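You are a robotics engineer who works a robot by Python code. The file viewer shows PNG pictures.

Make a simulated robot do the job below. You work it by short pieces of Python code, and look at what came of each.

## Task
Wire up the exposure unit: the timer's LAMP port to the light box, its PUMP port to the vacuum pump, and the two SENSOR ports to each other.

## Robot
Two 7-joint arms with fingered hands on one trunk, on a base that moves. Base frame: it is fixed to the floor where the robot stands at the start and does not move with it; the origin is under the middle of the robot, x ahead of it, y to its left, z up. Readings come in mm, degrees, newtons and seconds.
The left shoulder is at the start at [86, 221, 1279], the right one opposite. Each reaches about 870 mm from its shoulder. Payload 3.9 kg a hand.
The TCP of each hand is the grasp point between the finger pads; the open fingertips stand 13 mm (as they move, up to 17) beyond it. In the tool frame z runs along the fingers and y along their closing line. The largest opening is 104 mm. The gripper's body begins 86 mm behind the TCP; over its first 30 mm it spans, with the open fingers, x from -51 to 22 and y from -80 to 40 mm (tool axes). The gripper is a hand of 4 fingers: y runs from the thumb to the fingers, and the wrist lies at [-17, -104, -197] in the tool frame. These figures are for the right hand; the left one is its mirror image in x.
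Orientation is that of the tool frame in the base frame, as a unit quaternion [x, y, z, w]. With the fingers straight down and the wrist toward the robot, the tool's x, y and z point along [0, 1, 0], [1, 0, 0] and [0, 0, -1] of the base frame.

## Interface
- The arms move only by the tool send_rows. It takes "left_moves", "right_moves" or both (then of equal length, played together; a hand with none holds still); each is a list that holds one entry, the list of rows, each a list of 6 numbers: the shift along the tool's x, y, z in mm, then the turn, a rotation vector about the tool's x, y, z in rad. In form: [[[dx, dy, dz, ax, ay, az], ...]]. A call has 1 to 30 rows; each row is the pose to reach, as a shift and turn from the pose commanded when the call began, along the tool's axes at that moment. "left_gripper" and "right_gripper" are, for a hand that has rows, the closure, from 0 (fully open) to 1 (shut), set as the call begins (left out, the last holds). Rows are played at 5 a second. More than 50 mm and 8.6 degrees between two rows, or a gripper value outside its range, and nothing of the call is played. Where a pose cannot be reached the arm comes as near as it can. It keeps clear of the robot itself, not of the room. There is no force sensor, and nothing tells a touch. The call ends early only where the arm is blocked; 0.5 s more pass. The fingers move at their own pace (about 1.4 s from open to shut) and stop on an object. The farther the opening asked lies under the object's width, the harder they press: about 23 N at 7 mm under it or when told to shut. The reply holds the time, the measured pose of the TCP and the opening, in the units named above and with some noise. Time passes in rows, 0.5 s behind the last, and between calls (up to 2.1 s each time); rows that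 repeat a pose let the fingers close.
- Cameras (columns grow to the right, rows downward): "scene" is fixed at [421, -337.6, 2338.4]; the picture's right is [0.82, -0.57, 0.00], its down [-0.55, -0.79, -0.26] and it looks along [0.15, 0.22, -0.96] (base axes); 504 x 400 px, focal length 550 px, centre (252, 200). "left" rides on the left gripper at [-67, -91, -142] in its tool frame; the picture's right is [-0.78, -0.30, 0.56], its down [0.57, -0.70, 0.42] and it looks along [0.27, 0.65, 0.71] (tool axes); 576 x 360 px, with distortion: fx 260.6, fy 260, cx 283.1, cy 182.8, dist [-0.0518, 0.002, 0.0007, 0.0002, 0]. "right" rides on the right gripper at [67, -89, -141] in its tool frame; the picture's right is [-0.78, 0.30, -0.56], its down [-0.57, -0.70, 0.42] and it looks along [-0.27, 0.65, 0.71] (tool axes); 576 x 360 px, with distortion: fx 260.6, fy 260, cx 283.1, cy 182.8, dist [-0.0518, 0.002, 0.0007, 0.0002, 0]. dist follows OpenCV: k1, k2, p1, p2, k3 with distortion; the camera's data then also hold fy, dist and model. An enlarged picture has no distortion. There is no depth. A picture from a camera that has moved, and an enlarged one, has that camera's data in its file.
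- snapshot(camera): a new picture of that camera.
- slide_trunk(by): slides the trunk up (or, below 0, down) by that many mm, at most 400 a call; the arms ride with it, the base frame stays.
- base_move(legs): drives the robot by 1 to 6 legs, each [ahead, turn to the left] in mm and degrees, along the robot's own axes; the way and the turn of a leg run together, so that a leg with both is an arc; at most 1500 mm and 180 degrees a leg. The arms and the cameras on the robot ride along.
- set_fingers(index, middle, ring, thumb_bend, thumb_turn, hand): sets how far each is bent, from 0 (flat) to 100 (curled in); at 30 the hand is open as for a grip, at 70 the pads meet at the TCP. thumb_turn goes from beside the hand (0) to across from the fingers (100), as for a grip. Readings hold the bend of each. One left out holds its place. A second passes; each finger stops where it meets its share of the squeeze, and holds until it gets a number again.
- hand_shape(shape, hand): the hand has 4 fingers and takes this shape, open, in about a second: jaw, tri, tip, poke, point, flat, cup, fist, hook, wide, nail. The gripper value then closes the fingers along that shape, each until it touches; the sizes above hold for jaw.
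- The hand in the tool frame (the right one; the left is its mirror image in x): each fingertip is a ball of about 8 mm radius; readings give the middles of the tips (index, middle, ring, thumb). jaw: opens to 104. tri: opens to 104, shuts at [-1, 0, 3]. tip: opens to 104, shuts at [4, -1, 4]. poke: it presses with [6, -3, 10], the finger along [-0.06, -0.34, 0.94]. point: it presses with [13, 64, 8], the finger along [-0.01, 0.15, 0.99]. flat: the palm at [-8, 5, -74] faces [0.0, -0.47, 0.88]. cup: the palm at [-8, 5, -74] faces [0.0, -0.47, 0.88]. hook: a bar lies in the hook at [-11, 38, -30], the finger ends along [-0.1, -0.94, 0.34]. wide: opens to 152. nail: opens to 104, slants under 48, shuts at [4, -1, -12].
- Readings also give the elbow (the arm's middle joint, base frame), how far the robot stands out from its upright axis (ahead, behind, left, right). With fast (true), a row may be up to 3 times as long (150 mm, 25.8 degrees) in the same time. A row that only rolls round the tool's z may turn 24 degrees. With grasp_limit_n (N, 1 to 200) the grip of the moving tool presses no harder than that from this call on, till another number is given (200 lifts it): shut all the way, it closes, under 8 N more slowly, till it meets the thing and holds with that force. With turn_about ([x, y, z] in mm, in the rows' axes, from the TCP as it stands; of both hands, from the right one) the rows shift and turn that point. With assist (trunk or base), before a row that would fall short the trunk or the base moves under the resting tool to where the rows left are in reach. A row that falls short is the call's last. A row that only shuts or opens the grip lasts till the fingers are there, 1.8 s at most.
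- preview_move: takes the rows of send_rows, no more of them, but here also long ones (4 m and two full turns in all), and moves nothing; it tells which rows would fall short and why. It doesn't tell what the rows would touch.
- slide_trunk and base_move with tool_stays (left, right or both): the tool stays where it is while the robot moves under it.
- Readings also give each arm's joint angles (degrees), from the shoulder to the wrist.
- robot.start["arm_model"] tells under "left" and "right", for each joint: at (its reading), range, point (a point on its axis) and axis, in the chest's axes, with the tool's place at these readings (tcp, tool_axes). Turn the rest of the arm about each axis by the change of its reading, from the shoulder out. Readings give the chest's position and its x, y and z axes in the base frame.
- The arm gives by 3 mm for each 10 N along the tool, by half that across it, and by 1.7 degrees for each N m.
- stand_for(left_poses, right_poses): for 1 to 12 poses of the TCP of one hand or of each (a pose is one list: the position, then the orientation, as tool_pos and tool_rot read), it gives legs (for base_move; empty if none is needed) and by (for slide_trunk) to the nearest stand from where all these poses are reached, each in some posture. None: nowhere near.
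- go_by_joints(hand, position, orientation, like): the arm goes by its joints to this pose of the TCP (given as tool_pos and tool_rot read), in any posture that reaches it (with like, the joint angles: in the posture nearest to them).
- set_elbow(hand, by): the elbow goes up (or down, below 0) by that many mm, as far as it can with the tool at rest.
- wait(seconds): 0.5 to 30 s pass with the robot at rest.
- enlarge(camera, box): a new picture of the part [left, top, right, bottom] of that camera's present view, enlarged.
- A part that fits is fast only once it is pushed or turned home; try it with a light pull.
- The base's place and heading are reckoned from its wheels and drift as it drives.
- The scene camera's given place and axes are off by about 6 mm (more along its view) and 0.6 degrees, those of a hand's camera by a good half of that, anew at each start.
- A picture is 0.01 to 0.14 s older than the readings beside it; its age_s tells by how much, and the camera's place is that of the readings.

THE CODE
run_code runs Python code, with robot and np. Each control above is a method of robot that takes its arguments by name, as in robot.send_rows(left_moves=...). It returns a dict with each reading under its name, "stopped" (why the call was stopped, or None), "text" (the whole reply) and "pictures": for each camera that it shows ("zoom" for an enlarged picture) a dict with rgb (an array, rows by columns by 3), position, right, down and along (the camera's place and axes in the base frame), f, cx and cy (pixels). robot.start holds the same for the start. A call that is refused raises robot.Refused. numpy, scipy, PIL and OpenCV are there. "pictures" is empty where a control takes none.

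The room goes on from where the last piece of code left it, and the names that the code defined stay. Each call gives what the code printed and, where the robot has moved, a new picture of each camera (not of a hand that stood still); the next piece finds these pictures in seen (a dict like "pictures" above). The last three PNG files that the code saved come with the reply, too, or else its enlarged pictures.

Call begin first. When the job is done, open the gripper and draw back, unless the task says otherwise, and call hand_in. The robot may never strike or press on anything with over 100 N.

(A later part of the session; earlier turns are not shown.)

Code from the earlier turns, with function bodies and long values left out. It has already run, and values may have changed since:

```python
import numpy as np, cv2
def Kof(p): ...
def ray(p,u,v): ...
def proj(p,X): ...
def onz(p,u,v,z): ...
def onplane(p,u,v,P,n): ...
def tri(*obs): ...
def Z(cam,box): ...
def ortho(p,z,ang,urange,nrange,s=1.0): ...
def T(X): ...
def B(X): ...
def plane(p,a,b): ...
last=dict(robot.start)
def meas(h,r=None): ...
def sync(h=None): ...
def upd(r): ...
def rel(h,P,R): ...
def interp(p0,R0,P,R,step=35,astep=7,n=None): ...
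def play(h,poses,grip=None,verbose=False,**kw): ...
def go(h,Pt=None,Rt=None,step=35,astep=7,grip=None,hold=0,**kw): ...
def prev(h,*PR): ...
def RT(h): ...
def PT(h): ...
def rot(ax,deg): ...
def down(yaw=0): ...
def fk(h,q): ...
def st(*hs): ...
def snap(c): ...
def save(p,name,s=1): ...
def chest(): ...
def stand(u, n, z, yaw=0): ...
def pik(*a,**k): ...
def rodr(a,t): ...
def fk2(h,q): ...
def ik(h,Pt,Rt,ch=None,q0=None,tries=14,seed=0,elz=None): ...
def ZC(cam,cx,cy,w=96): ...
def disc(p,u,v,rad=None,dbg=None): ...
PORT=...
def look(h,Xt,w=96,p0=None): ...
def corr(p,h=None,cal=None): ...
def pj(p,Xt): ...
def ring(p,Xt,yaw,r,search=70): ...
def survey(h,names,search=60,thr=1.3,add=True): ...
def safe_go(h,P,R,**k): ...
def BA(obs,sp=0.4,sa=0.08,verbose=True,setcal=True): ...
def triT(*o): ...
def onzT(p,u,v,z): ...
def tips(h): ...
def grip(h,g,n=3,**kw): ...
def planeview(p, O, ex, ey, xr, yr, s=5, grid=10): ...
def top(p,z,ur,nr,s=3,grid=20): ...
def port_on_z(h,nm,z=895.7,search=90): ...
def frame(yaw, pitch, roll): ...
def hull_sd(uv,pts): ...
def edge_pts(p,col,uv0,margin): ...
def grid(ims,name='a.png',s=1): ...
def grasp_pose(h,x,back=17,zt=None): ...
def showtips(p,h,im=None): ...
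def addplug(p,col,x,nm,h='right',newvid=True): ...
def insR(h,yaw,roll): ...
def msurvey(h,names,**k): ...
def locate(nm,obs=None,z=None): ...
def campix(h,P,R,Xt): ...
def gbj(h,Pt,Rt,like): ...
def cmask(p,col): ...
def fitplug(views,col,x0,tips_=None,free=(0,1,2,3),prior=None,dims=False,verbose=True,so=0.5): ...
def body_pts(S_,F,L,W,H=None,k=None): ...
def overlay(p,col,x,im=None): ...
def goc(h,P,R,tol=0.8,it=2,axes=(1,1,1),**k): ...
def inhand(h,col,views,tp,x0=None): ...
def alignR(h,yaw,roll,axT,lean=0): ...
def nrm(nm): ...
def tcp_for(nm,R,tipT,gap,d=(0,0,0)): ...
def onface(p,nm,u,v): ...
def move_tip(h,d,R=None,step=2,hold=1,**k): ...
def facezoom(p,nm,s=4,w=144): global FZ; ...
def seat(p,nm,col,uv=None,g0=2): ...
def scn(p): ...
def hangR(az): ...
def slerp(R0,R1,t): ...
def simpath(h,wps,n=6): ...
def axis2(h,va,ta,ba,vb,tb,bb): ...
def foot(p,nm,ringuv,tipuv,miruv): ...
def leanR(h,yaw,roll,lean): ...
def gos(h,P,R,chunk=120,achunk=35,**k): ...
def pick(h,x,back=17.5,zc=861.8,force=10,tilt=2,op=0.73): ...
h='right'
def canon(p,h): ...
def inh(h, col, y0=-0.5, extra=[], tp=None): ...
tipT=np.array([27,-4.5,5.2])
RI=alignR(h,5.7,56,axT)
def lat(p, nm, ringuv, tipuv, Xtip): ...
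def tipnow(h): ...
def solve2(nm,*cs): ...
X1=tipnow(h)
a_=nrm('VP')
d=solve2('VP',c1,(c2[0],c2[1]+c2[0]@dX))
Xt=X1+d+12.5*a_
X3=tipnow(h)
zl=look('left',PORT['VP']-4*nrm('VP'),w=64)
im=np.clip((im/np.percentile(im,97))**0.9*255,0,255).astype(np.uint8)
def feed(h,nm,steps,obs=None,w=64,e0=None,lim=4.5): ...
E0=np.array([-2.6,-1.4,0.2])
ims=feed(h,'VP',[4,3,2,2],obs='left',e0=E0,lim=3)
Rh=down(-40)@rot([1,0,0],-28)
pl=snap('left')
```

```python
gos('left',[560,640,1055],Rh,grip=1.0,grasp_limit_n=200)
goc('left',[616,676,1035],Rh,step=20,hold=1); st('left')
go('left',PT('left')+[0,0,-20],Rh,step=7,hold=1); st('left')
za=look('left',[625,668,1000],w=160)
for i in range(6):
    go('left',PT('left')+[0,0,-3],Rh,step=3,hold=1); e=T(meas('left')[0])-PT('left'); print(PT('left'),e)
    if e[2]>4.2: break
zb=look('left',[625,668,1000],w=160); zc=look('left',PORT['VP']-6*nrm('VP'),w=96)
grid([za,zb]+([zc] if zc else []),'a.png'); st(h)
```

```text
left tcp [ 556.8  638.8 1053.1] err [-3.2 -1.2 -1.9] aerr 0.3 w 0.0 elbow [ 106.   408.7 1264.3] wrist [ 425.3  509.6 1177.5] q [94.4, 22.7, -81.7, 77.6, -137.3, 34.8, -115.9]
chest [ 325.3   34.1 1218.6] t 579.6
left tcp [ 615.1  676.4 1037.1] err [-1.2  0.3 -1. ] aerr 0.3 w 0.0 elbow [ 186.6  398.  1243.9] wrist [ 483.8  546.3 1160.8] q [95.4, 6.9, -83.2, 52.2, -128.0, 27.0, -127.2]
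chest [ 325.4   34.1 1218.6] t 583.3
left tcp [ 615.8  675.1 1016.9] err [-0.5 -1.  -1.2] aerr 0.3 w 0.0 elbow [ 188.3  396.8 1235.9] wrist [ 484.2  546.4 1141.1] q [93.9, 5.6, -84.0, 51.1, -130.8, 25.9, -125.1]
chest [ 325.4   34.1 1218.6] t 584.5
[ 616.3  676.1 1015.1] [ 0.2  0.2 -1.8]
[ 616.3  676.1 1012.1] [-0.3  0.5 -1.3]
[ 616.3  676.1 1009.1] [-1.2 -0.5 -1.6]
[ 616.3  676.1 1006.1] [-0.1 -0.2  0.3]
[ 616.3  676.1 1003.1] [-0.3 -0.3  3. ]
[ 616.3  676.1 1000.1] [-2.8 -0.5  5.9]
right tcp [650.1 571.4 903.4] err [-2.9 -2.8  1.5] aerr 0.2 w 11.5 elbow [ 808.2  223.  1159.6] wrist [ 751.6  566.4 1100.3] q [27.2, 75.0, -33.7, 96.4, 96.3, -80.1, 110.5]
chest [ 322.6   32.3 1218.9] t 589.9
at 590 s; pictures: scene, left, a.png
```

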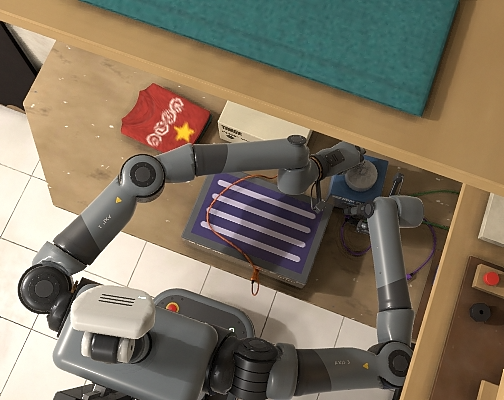

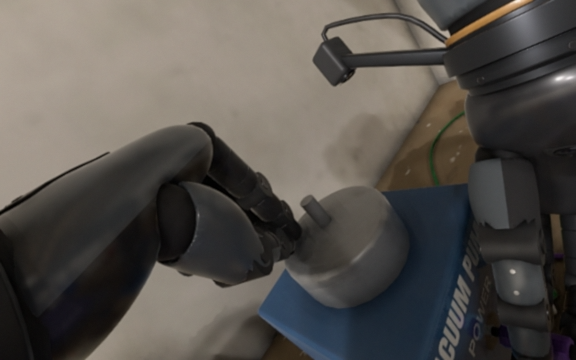

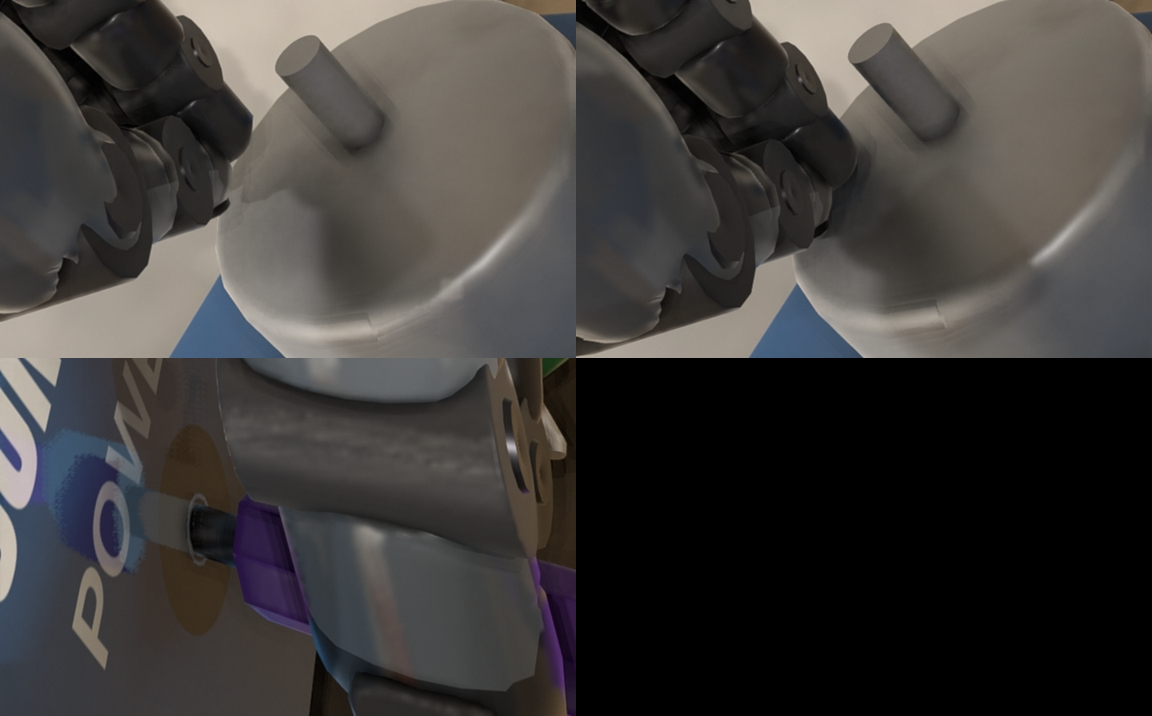

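```python
grip(h,1.0,n=3,grasp_limit_n=200); st(h); tips(h)
ims=feed(h,'VP',[2,2,2,2],obs='left',w=96,e0=E0,lim=8); grid(ims,'a.png'); tips(h); st('left')
```

```text
right tcp [649.7 570.9 902.4] err [-3.3 -3.4  0.5] aerr 0.3 w 9.4 elbow [ 805.1  226.4 1156.7] wrist [ 751.8  567.2 1099.7] q [27.4, 74.7, -33.8, 96.0, 96.1, -80.2, 110.3]
chest [ 322.4   31.8 1218.8] t 591.4
tri 9.4 [68.0, 67.0, 100.0, 67.0, 100.0] [[7.6, 11.4, 2.3], [-10.9, 12.9, 3.2], [-31.1, -5.4, -63.8], [0.5, -12.1, 3.1]]
step 2.0 tcp [649.6 572.  901.4] de [-0.6 -2.7 -0.7] along -2.7 w 
step 2.0 tcp [650.2 574.  901.2] de [ 0.2 -2.8 -0.9] along -2.8 w 
step 2.0 tcp [650.2 574.2 901.3] de [ 0.4 -4.6 -0.8] along -4.6 w 
step 2.0 tcp [650.2 575.4 901. ] de [ 0.6 -5.4 -1.1] along -5.4 w 
tri 9.4 [69.0, 67.0, 100.0, 67.0, 100.0] [[7.6, 10.9, 3.0], [-11.2, 12.0, 2.5], [-31.1, -5.4, -63.8], [-1.2, -12.0, 3.1]]
left tcp [ 613.7  675.2 1005.8] err [-2.6 -0.9  5.7] aerr 0.4 w 0.0 elbow [ 193.8  397.7 1229.2] wrist [ 483.8  542.4 1129.5] q [92.8, 4.5, -84.5, 49.9, -133.1, 25.1, -123.7]
chest [ 324.4   29.2 1219.3] t 594.3
at 594 s; pictures: scene, right, a.png
```

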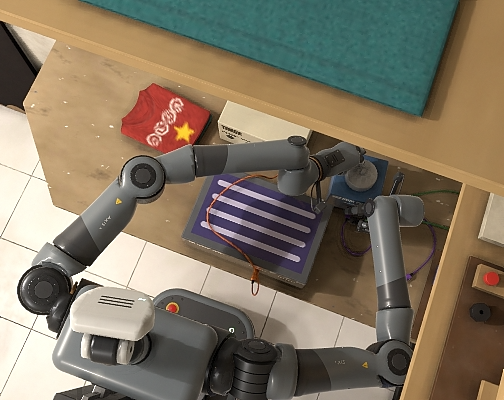

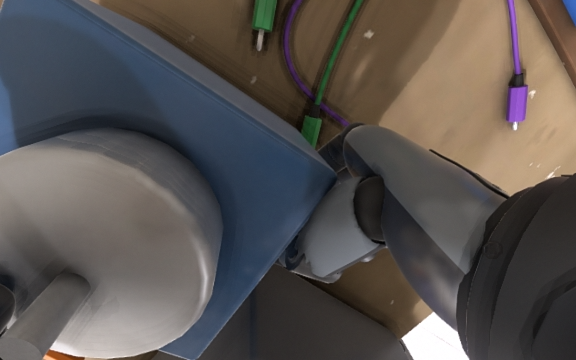

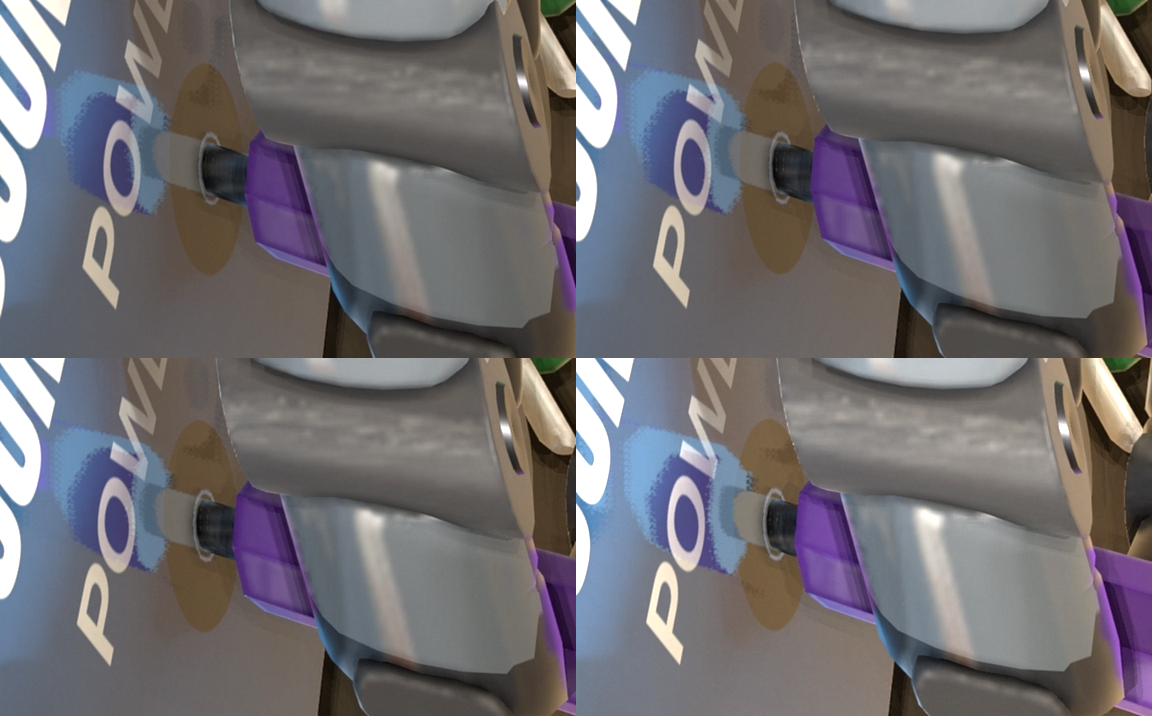

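```python
ims=feed(h,'VP',[2,2],obs='left',w=96,e0=E0,lim=9); grid(ims,'a.png'); tips(h); st('left')
```

```text
step 2.0 tcp [649.5 576.1 900.6] de [ 0.1 -6.6 -1.5] along -6.6 w 
step 2.0 tcp [650.4 577.2 900.9] de [ 1.2 -7.6 -1.2] along -7.7 w 
tri 9.4 [68.0, 66.0, 100.0, 67.0, 100.0] [[8.3, 11.2, 2.6], [-10.0, 12.9, 3.1], [-31.1, -5.4, -63.8], [-1.9, -11.9, 2.1]]
left tcp [ 614.6  674.4 1006.4] err [-1.7 -1.7  6.3] aerr 0.4 w 0.0 elbow [ 193.8  397.7 1229.2] wrist [ 484.8  542.6 1128.9] q [92.8, 4.5, -84.5, 49.9, -133.2, 25.1, -123.6]
chest [ 325.7   29.2 1218.7] t 595.7
at 596 s; pictures: scene, right, a.png
```

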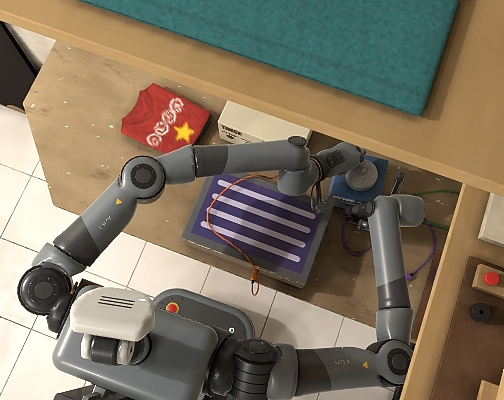

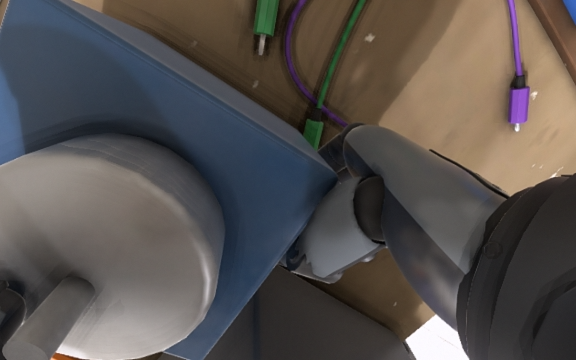

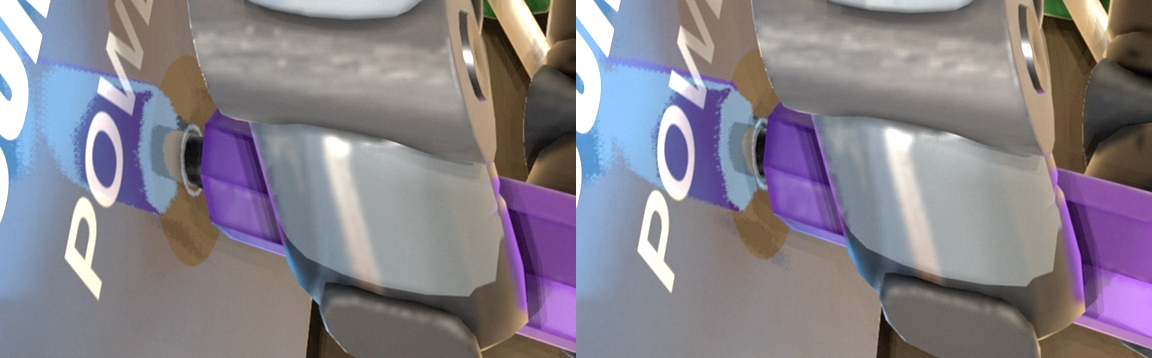

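```python
ims=feed(h,'VP',[2,2],obs='left',w=96,e0=E0,lim=10.5); grid(ims,'a.png'); tips(h); st('left'); st(h)
```

```text
step 2.0 tcp [652.  580.2 901. ] de [ 3.  -6.5 -1.1] along -6.8 w 
step 2.0 tcp [653.6 581.6 901.1] de [ 4.8 -7.1 -1. ] along -7.5 w 
tri 9.3 [68.0, 66.0, 100.0, 67.0, 100.0] [[8.3, 11.2, 2.6], [-10.0, 12.9, 3.1], [-31.1, -5.4, -63.8], [-1.9, -11.9, 2.1]]
left tcp [ 616.5  674.  1005.2] err [ 0.2 -2.1  5.1] aerr 0.3 w 0.0 elbow [ 193.8  397.7 1229.2] wrist [ 484.7  542.  1130.2] q [92.8, 4.5, -84.4, 49.9, -133.2, 25.1, -123.6]
chest [ 325.3   28.6 1219.5] t 597.4
right tcp [653.6 581.6 901.1] err [ 2.2 -8.5 -0.8] aerr 1.1 w 9.3 elbow [ 804.1  231.8 1154.1] wrist [ 756.8  572.5 1099. ] q [28.8, 73.0, -34.3, 93.5, 95.0, -80.3, 110.2]
chest [ 325.3   28.6 1219.5] t 597.4
at 597 s; pictures: scene, right, a.png
```

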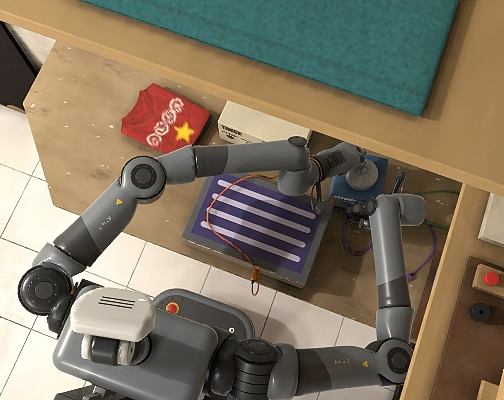

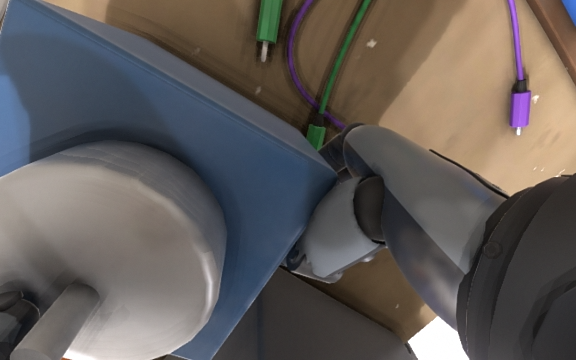

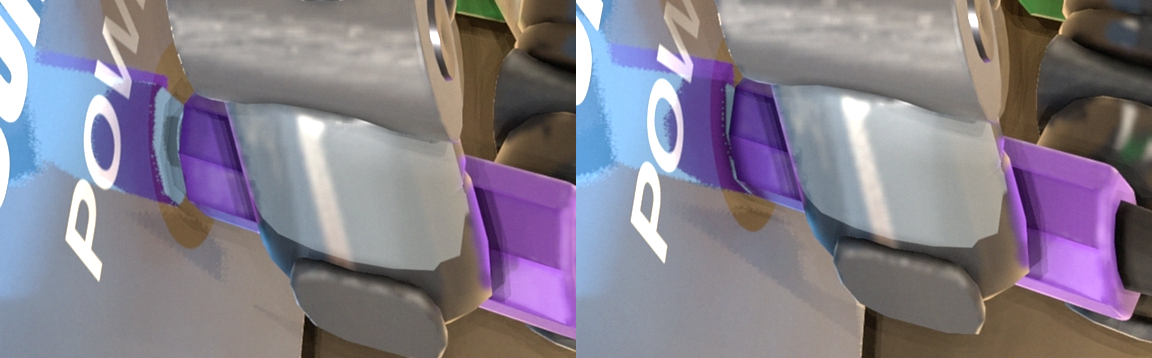

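```python
go(h,PT(h)+[1,0,0],RI); ims=feed(h,'VP',[1.5],obs='left',w=96,e0=E0,lim=10.5)
go(h,PT(h)+[3,-7,0],RI,step=2,hold=1); st(h)
z=look('left',PORT['VP']+[3,-2,0],w=64); save(z,'b.png',2); save(ims[0],'a.png',2)
```

```text
step 1.5 tcp [654.2 584.9 900.4] de [ 4.5 -5.3 -1.7] along -5.7 w 
right tcp [654.  583.3 901.6] err [-1.2 -1.3 -0.3] aerr 0.7 w 9.3 elbow [ 803.9  235.3 1153. ] wrist [ 757.9  577.5 1098.4] q [28.7, 73.3, -34.1, 93.4, 95.4, -80.6, 109.6]
chest [ 324.6   33.6 1218.3] t 599.5
at 600 s; pictures: scene, b.png, a.png
```

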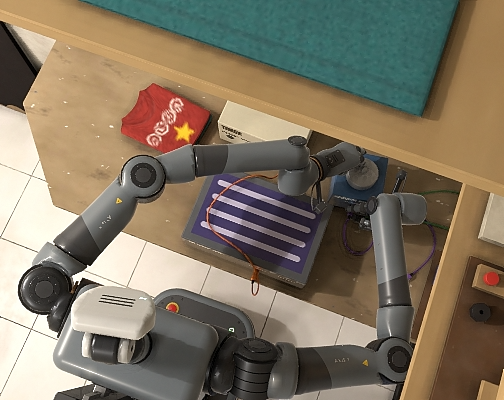

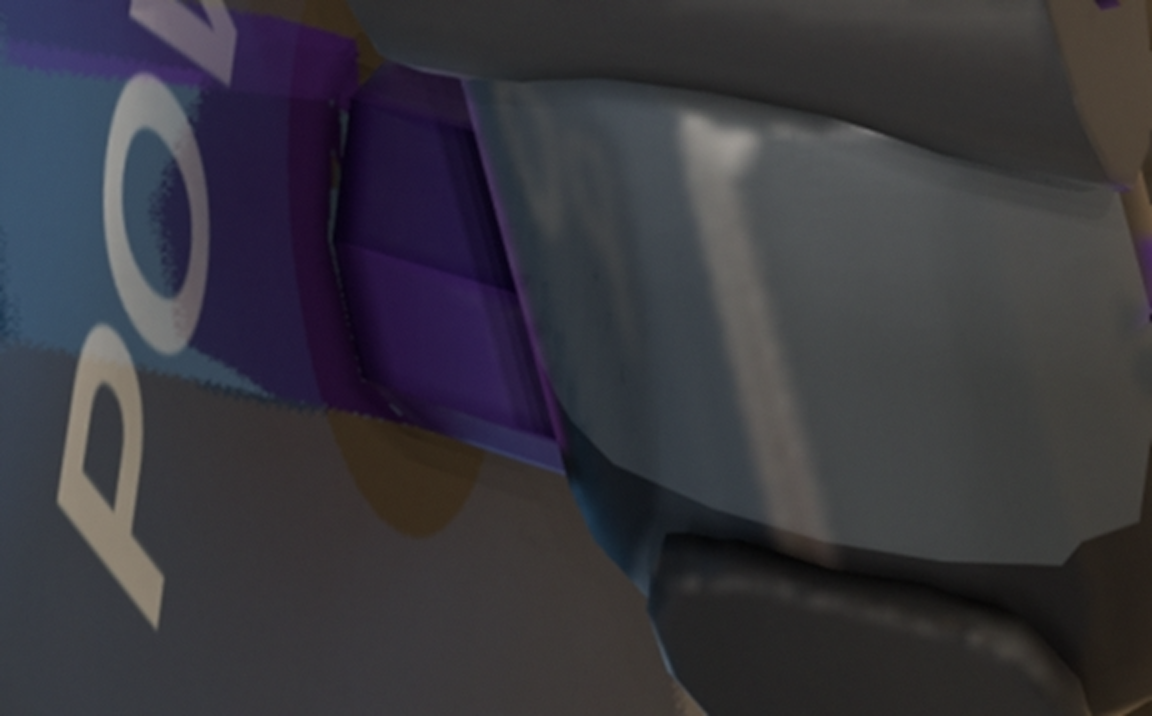

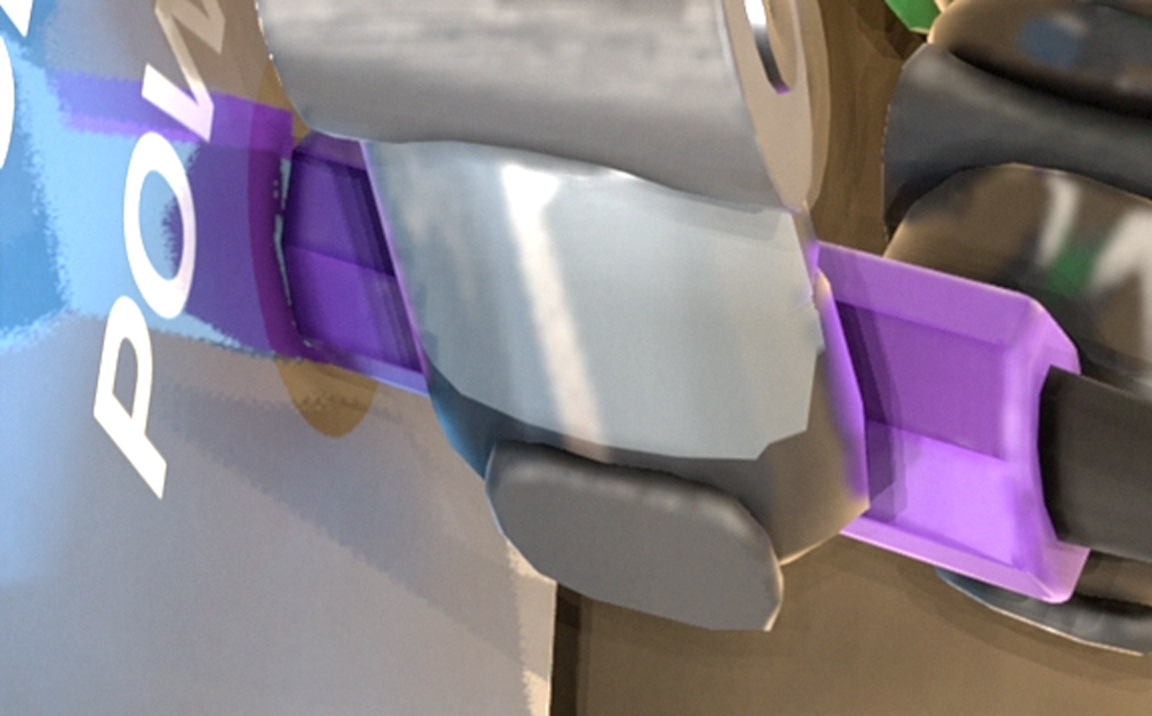

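```python
go(h,PT(h)-2.5*nrm('VP'),RI,step=1.5,hold=2); st(h)
z=look('left',PORT['VP']+[3,-2,0],w=64)
go(h,PT(h)+2.5*nrm('VP'),RI,step=1.5,hold=1)
grip(h,0.76,n=4); go(h,PT(h)-3*nrm('VP'),RI)
go(h,PT(h)-35*RI[:,2]+[0,-3,4],RI,step=8,hold=1); st(h)
z2=look('left',PORT['VP']+[3,-10,0],w=96)
go('left',PT('left')+[0,0,14],Rh,step=4); go('left',PT('left')+[-20,-10,36],Rh,step=15)
grid([z,z2],'a.png')
```

```text
right tcp [654.  583.1 901.6] err [-1.5  1.  -0.3] aerr 0.7 w 9.6 elbow [ 809.   233.3 1156.9] wrist [ 757.   575.3 1099.6] q [28.6, 73.4, -34.0, 93.5, 95.4, -80.6, 109.5]
chest [ 322.9   32.3 1219.3] t 600.4
right tcp [681.8 579.2 925.5] err [-2.7 -0.9  0. ] aerr 0.4 w 24.0 elbow [ 807.9  224.6 1170.6] wrist [ 785.6  573.5 1124.3] q [29.9, 77.5, -33.5, 92.0, 99.9, -83.0, 106.2]
chest [ 324.2   32.4 1217.2] t 605.3
at 608 s; pictures: scene, right, left, a.png
```

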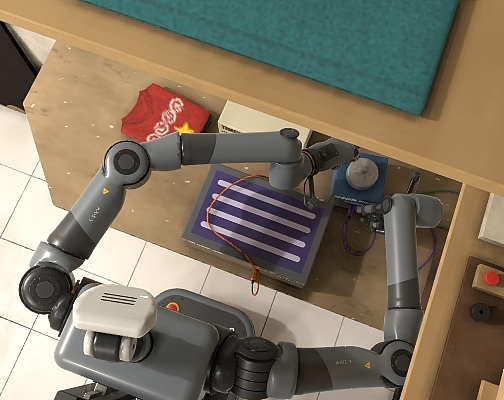

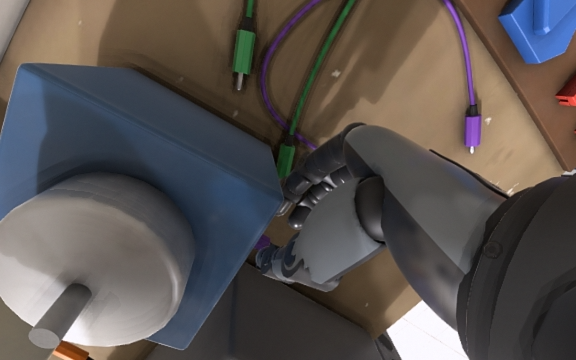

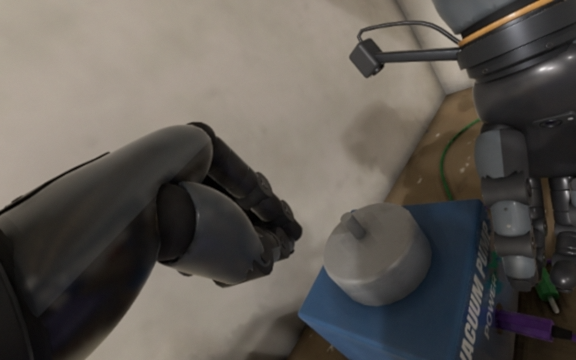

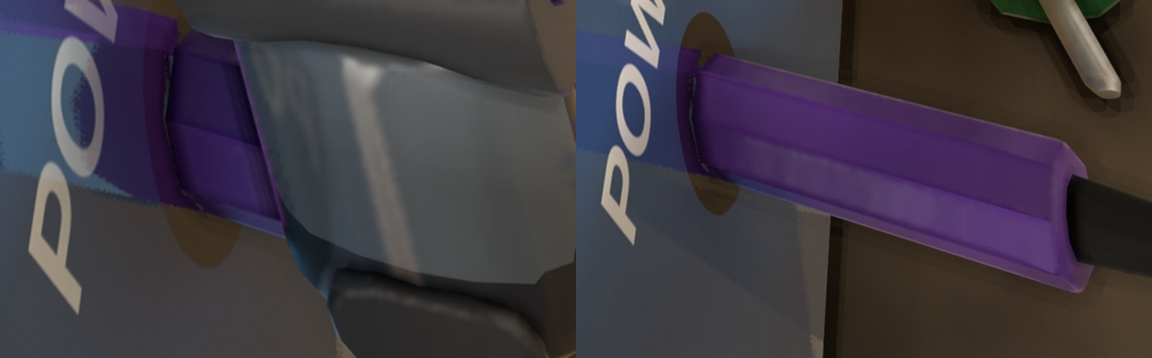

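```python
gos('left',[480,570,1040],down(-42),grip=0.73)
gos(h,[720,540,1000],insR('right',5,50),step=25)
gos(h,[760,520,1030],down(-10),step=25,astep=6)
pr=snap('right'); pl=snap('left')
save(top(pr,961,(540,760),(560,760),s=4),'a.png'); save(top(pl,961,(540,760),(560,760),s=4),'b.png'); save(top(pr,853,(580,940),(400,740),s=3),'c.png')
```

```text
left tcp [ 480.   570.2 1036.3] err [-0.   0.2 -3.7] aerr 0.2 w 26.0 elbow [  81.2  401.8 1292.8] wrist [ 397.9  504.8 1234.4] q [98.1, 30.6, -84.3, 81.4, -96.6, 50.0, -146.2]
chest [ 325.6   34.3 1217. ] t 609.8
elbow [ 829.8  180.2 1240.2]
right tcp [718.1 540.6 998.1] err [-1.9  0.6 -1.9] aerr 0.2 w 24.0 elbow [ 824.8  181.7 1176.4] wrist [ 800.5  531.5 1204.8] q [13.6, 81.7, -7.3, 102.4, 96.3, -94.2, 105.1]
chest [ 324.4   34.2 1213.3] t 612.4
right tcp [ 757.6  518.  1029.8] err [-2.4 -2.  -0.2] aerr 0.1 w 24.0 elbow [ 829.3   71.5 1165.3] wrist [ 757.1  412.5 1225.6] q [-26.1, 77.1, 26.0, 128.8, 59.6, -67.3, 40.1]
chest [ 325.9   34.9 1212.8] t 617.1
at 617 s; pictures: scene, right, left, a.png, b.png, c.png
```

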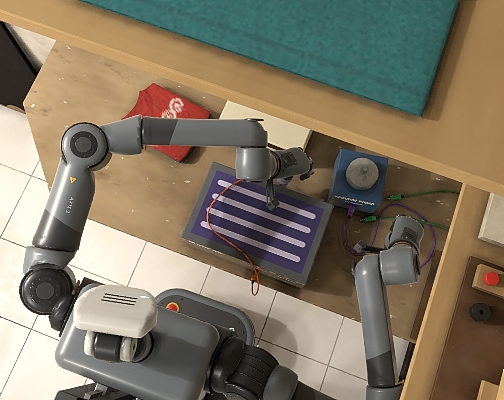

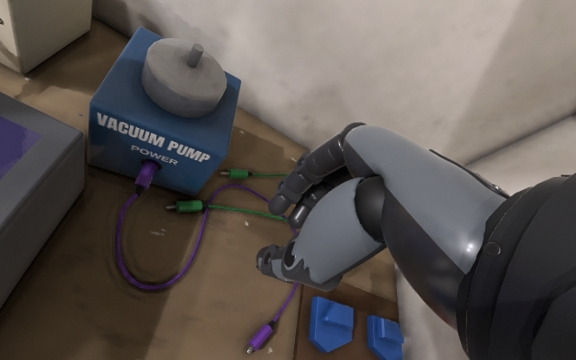

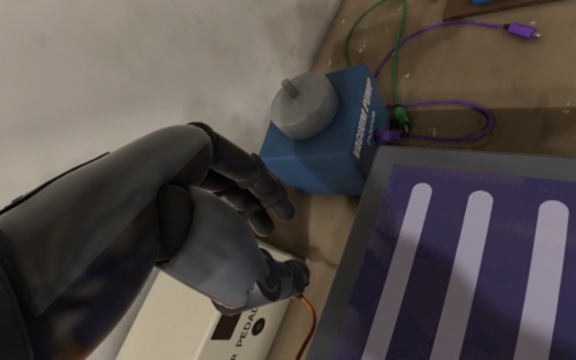

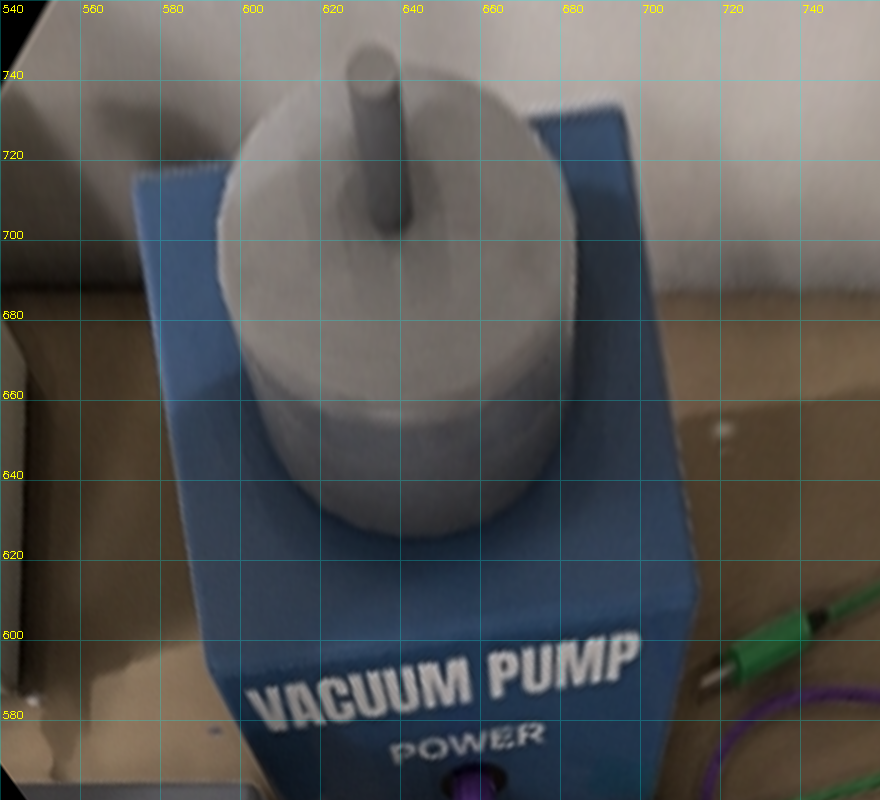

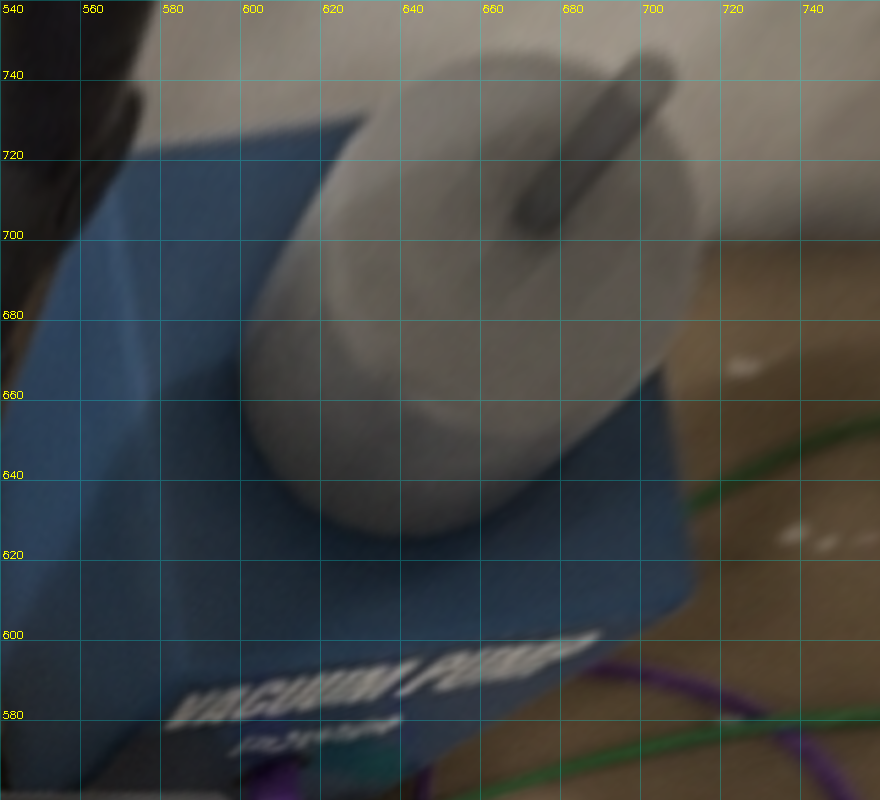

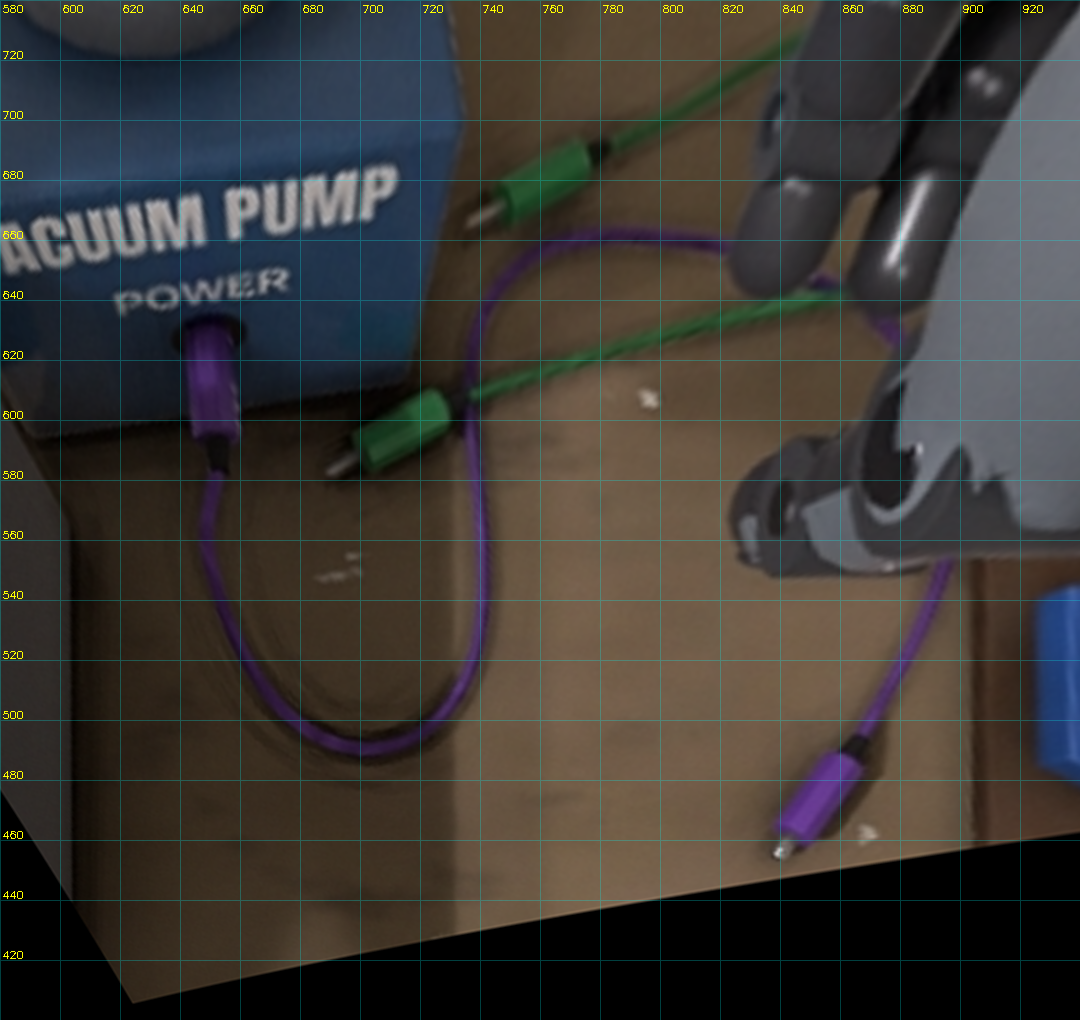

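```python
R70=insR('right',0,68)
simpath(h,[([760,580,1010],insR('right',0,45)),([750,638,960],R70),([735,640,903],R70),([700,632,903],R70)])
print(prev(h,([760,580,1010],insR('right',0,45)),([750,638,960],R70),([735,640,903],R70),([700,632,903],R70)).split('\n')[0])
```

```text
[ 760  580 1010] m 33 [ 51.  94. -55.  93. 107. -82. 103.] elbow [ 819.  213. 1263.] wrist [ 825.  563. 1223.]
[750 638 960] m 24 [ 49.  70. -43.  56. 112. -91.  85.] elbow [ 780.  291. 1178.] wrist [ 893.  621. 1130.]
[735 640 903] m 27 [ 44.  64. -40.  54. 106. -88.  83.] elbow [ 768.  296. 1146.] wrist [ 878.  623. 1073.]
[700 632 903] m 31 [ 39.  67. -38.  66. 107. -84.  90.] elbow [ 782.  275. 1144.] wrist [ 843.  615. 1073.]
every row is in reach
at 617 s; pictures: scene
```

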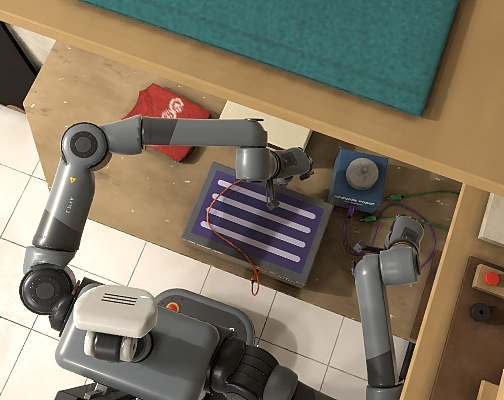

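```python
gos(h,[760,580,1010],insR('right',0,45),step=25,astep=6,grip=1.0)
gos(h,[752,640,960],R70,step=25,astep=6)
gos(h,[738,642,903],R70,step=15,hold=1)
a=snap(h)
go(h,[727,642,903],R70,step=4,hold=1); st(h)
go(h,[714,638,903],R70,step=2,hold=1); st(h)
pl=snap('left'); save(top(pl,961,(540,760),(560,760),s=4),'b.png'); save(a,'a.png')
```

```text
right tcp [ 757.3  579.8 1010.2] err [-2.7 -0.2  0.2] aerr 0.2 w 0.0 elbow [ 817.   212.6 1173.7] wrist [ 822.9  564.1 1223.2] q [25.2, 78.6, -14.3, 92.4, 89.2, -98.3, 105.4]
chest [ 325.9   35.5 1212.8] t 622.1
right tcp [748.4 639.4 961.2] err [-3.6 -0.6  1.2] aerr 0.4 w 0.0 elbow [ 764.4  293.6 1136.1] wrist [ 891.8  623.4 1131.6] q [41.1, 60.6, -19.1, 55.9, 92.8, -99.8, 86.6]
chest [ 325.9   35.  1212.8] t 624.4
right tcp [737.7 642.  902.7] err [-0.3 -0.  -0.3] aerr 0.4 w 0.0 elbow [ 754.   295.8 1113. ] wrist [ 878.1  625.4 1073.7] q [39.3, 56.0, -20.8, 52.8, 90.2, -94.8, 83.7]
chest [ 325.8   35.2 1212.8] t 626.2
right tcp [724.6 641.8 902.9] err [-2.4 -0.2 -0.1] aerr 0.4 w 0.0 elbow [ 754.8  291.9 1109.9] wrist [ 867.4  626.  1074.1] q [37.9, 56.1, -20.3, 56.1, 90.4, -94.3, 85.9]
chest [ 326.    35.3 1212.8] t 628.1
right tcp [718.7 635.8 903.3] err [ 4.7 -2.2  0.3] aerr 0.5 w 0.0 elbow [ 758.9  284.4 1107.6] wrist [ 860.7  620.4 1075. ] q [35.6, 56.9, -19.5, 60.5, 90.6, -93.7, 88.5]
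chest [ 327.5   34.2 1212.7] t 630.4
at 630 s; pictures: scene, right, b.png, a.png
```

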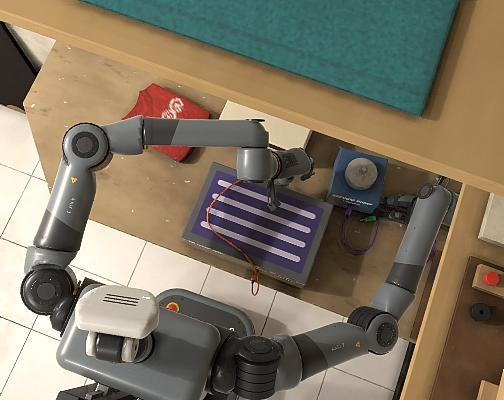

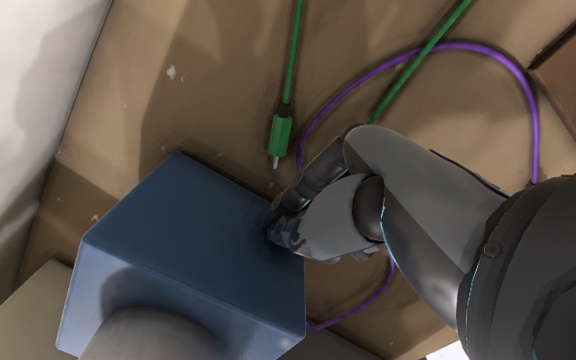

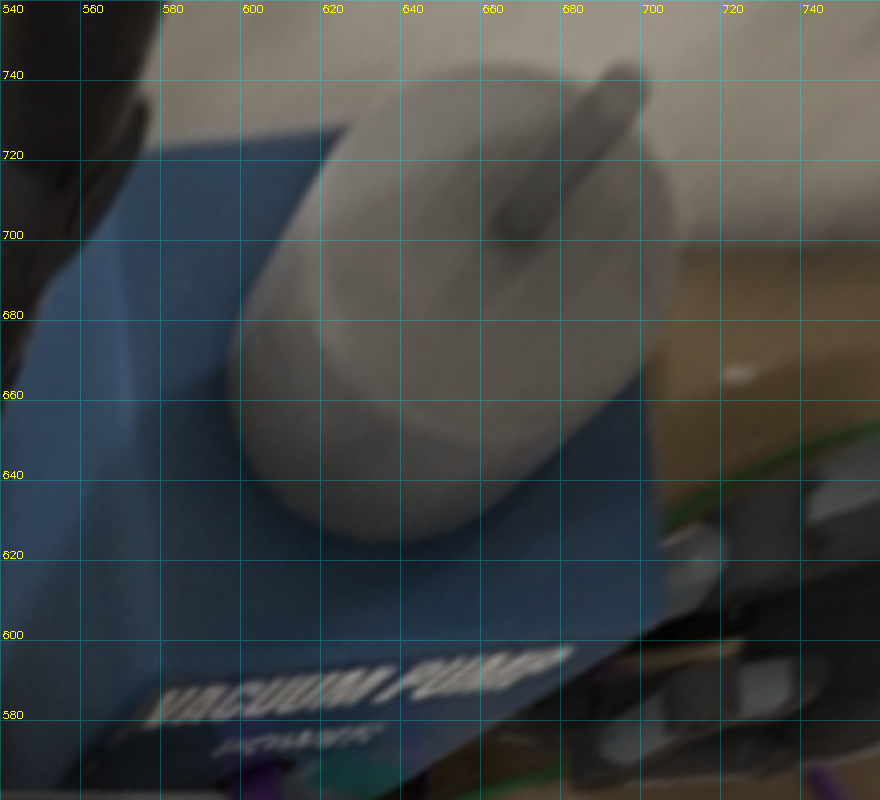

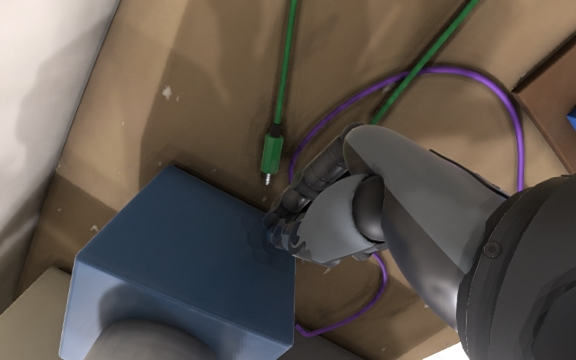

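```python
go(h,[694,636,903],R70,step=2,hold=1); st(h)
go(h,[722,638,903],R70,step=5,hold=1)
pl=snap('left'); save(top(pl,961,(520,740),(540,760),s=4),'b.png')
```

```text
right tcp [701.1 634.1 903.4] err [ 7.1 -1.9  0.4] aerr 0.6 w 0.0 elbow [ 763.2  272.7 1104.2] wrist [ 842.3  617.3 1074.3] q [33.4, 58.0, -20.4, 65.9, 92.2, -91.8, 92.1]
chest [ 327.2   33.9 1213.2] t 633.3
at 636 s; pictures: scene, b.png
```

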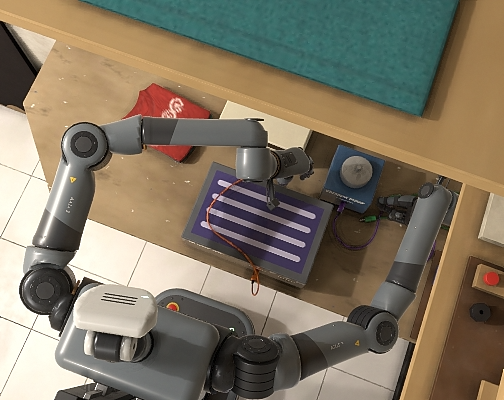

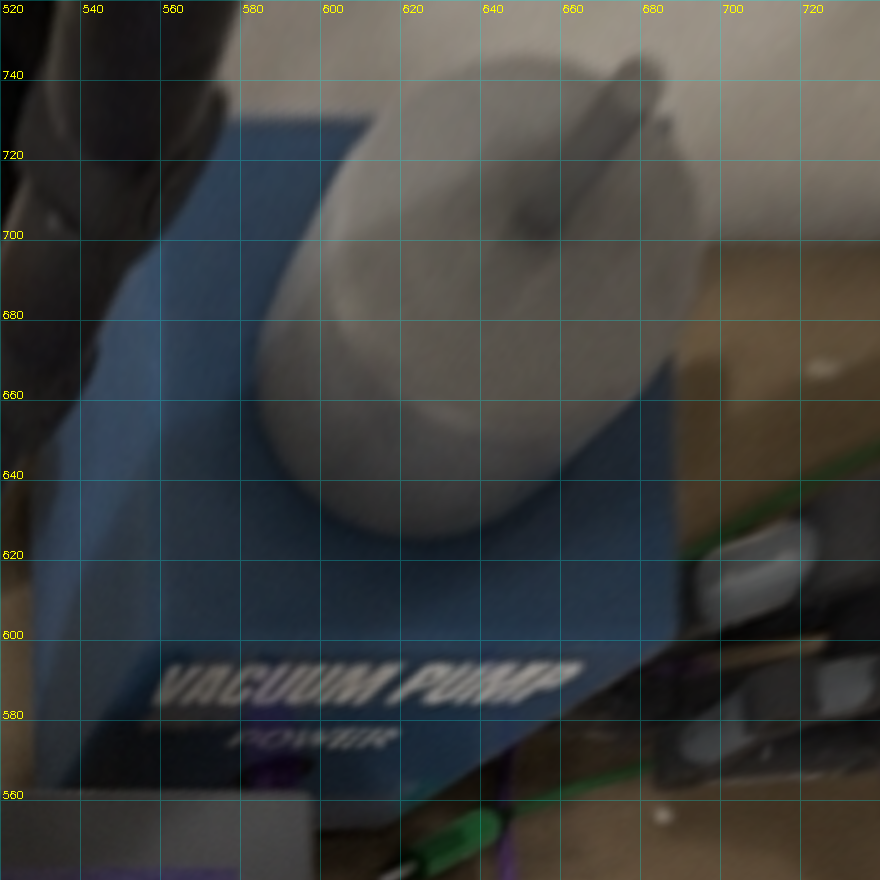

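```python
gos(h,[750,620,965],R70,step=20)
gos(h,[760,570,1000],insR('right',10,35),step=25,astep=6)
gos(h,[770,530,990],down(0),step=25,astep=6,grip=0.93)
pr=snap('right'); save(top(pr,853,(580,940),(400,740),s=3),'c.png')
simpath(h,[([752,543,940],down(60)),([752,543,865],down(60)),([756,420,865],down(60)),([850,475,865],down(53))])
```

```text
right tcp [747.1 619.9 965.5] err [-2.9 -0.1  0.5] aerr 0.5 w 0.0 elbow [ 784.9  269.6 1131.6] wrist [ 888.9  602.2 1137.2] q [34.6, 64.0, -16.0, 64.7, 95.7, -99.2, 90.1]
chest [ 325.1   33.4 1214. ] t 639.0
right tcp [ 756.7  569.  1000.8] err [-3.3 -1.   0.8] aerr 0.4 w 0.0 elbow [ 822.1  205.9 1182.7] wrist [ 786.6  556.6 1220.5] q [25.0, 81.3, -18.5, 99.1, 82.3, -96.7, 100.1]
chest [ 325.5   33.6 1210.7] t 641.3
right tcp [766.4 529.7 991.3] err [-3.6 -0.3  1.3] aerr 0.3 w 7.6 elbow [ 830.8   75.8 1186.2] wrist [ 783.5  424.2 1188.2] q [-29.0, 81.9, 21.8, 123.0, 65.7, -54.3, 28.2]
chest [ 325.6   33.5 1213.5] t 646.1
[752 543 940] m 41 [  3.  73.   3.  98. 103. -74. -53.] elbow [ 822.  154. 1131.] wrist [ 851.  505. 1137.]
[752 543 865] m 45 [  3.  66.  -3.  93.  97. -70. -59.] elbow [ 809.  157. 1097.] wrist [ 851.  505. 1062.]
[756 420 865] m 30 [-27.  58.  22. 114.  94. -75. -60.] elbow [ 796.   35. 1081.] wrist [ 855.  382. 1062.]
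[850 475 865] m 40 [-12.  65.  15.  89.  99. -75. -66.] elbow [ 813.  100. 1097.] wrist [ 944.  425. 1062.]
at 646 s; pictures: scene, right, c.png
```

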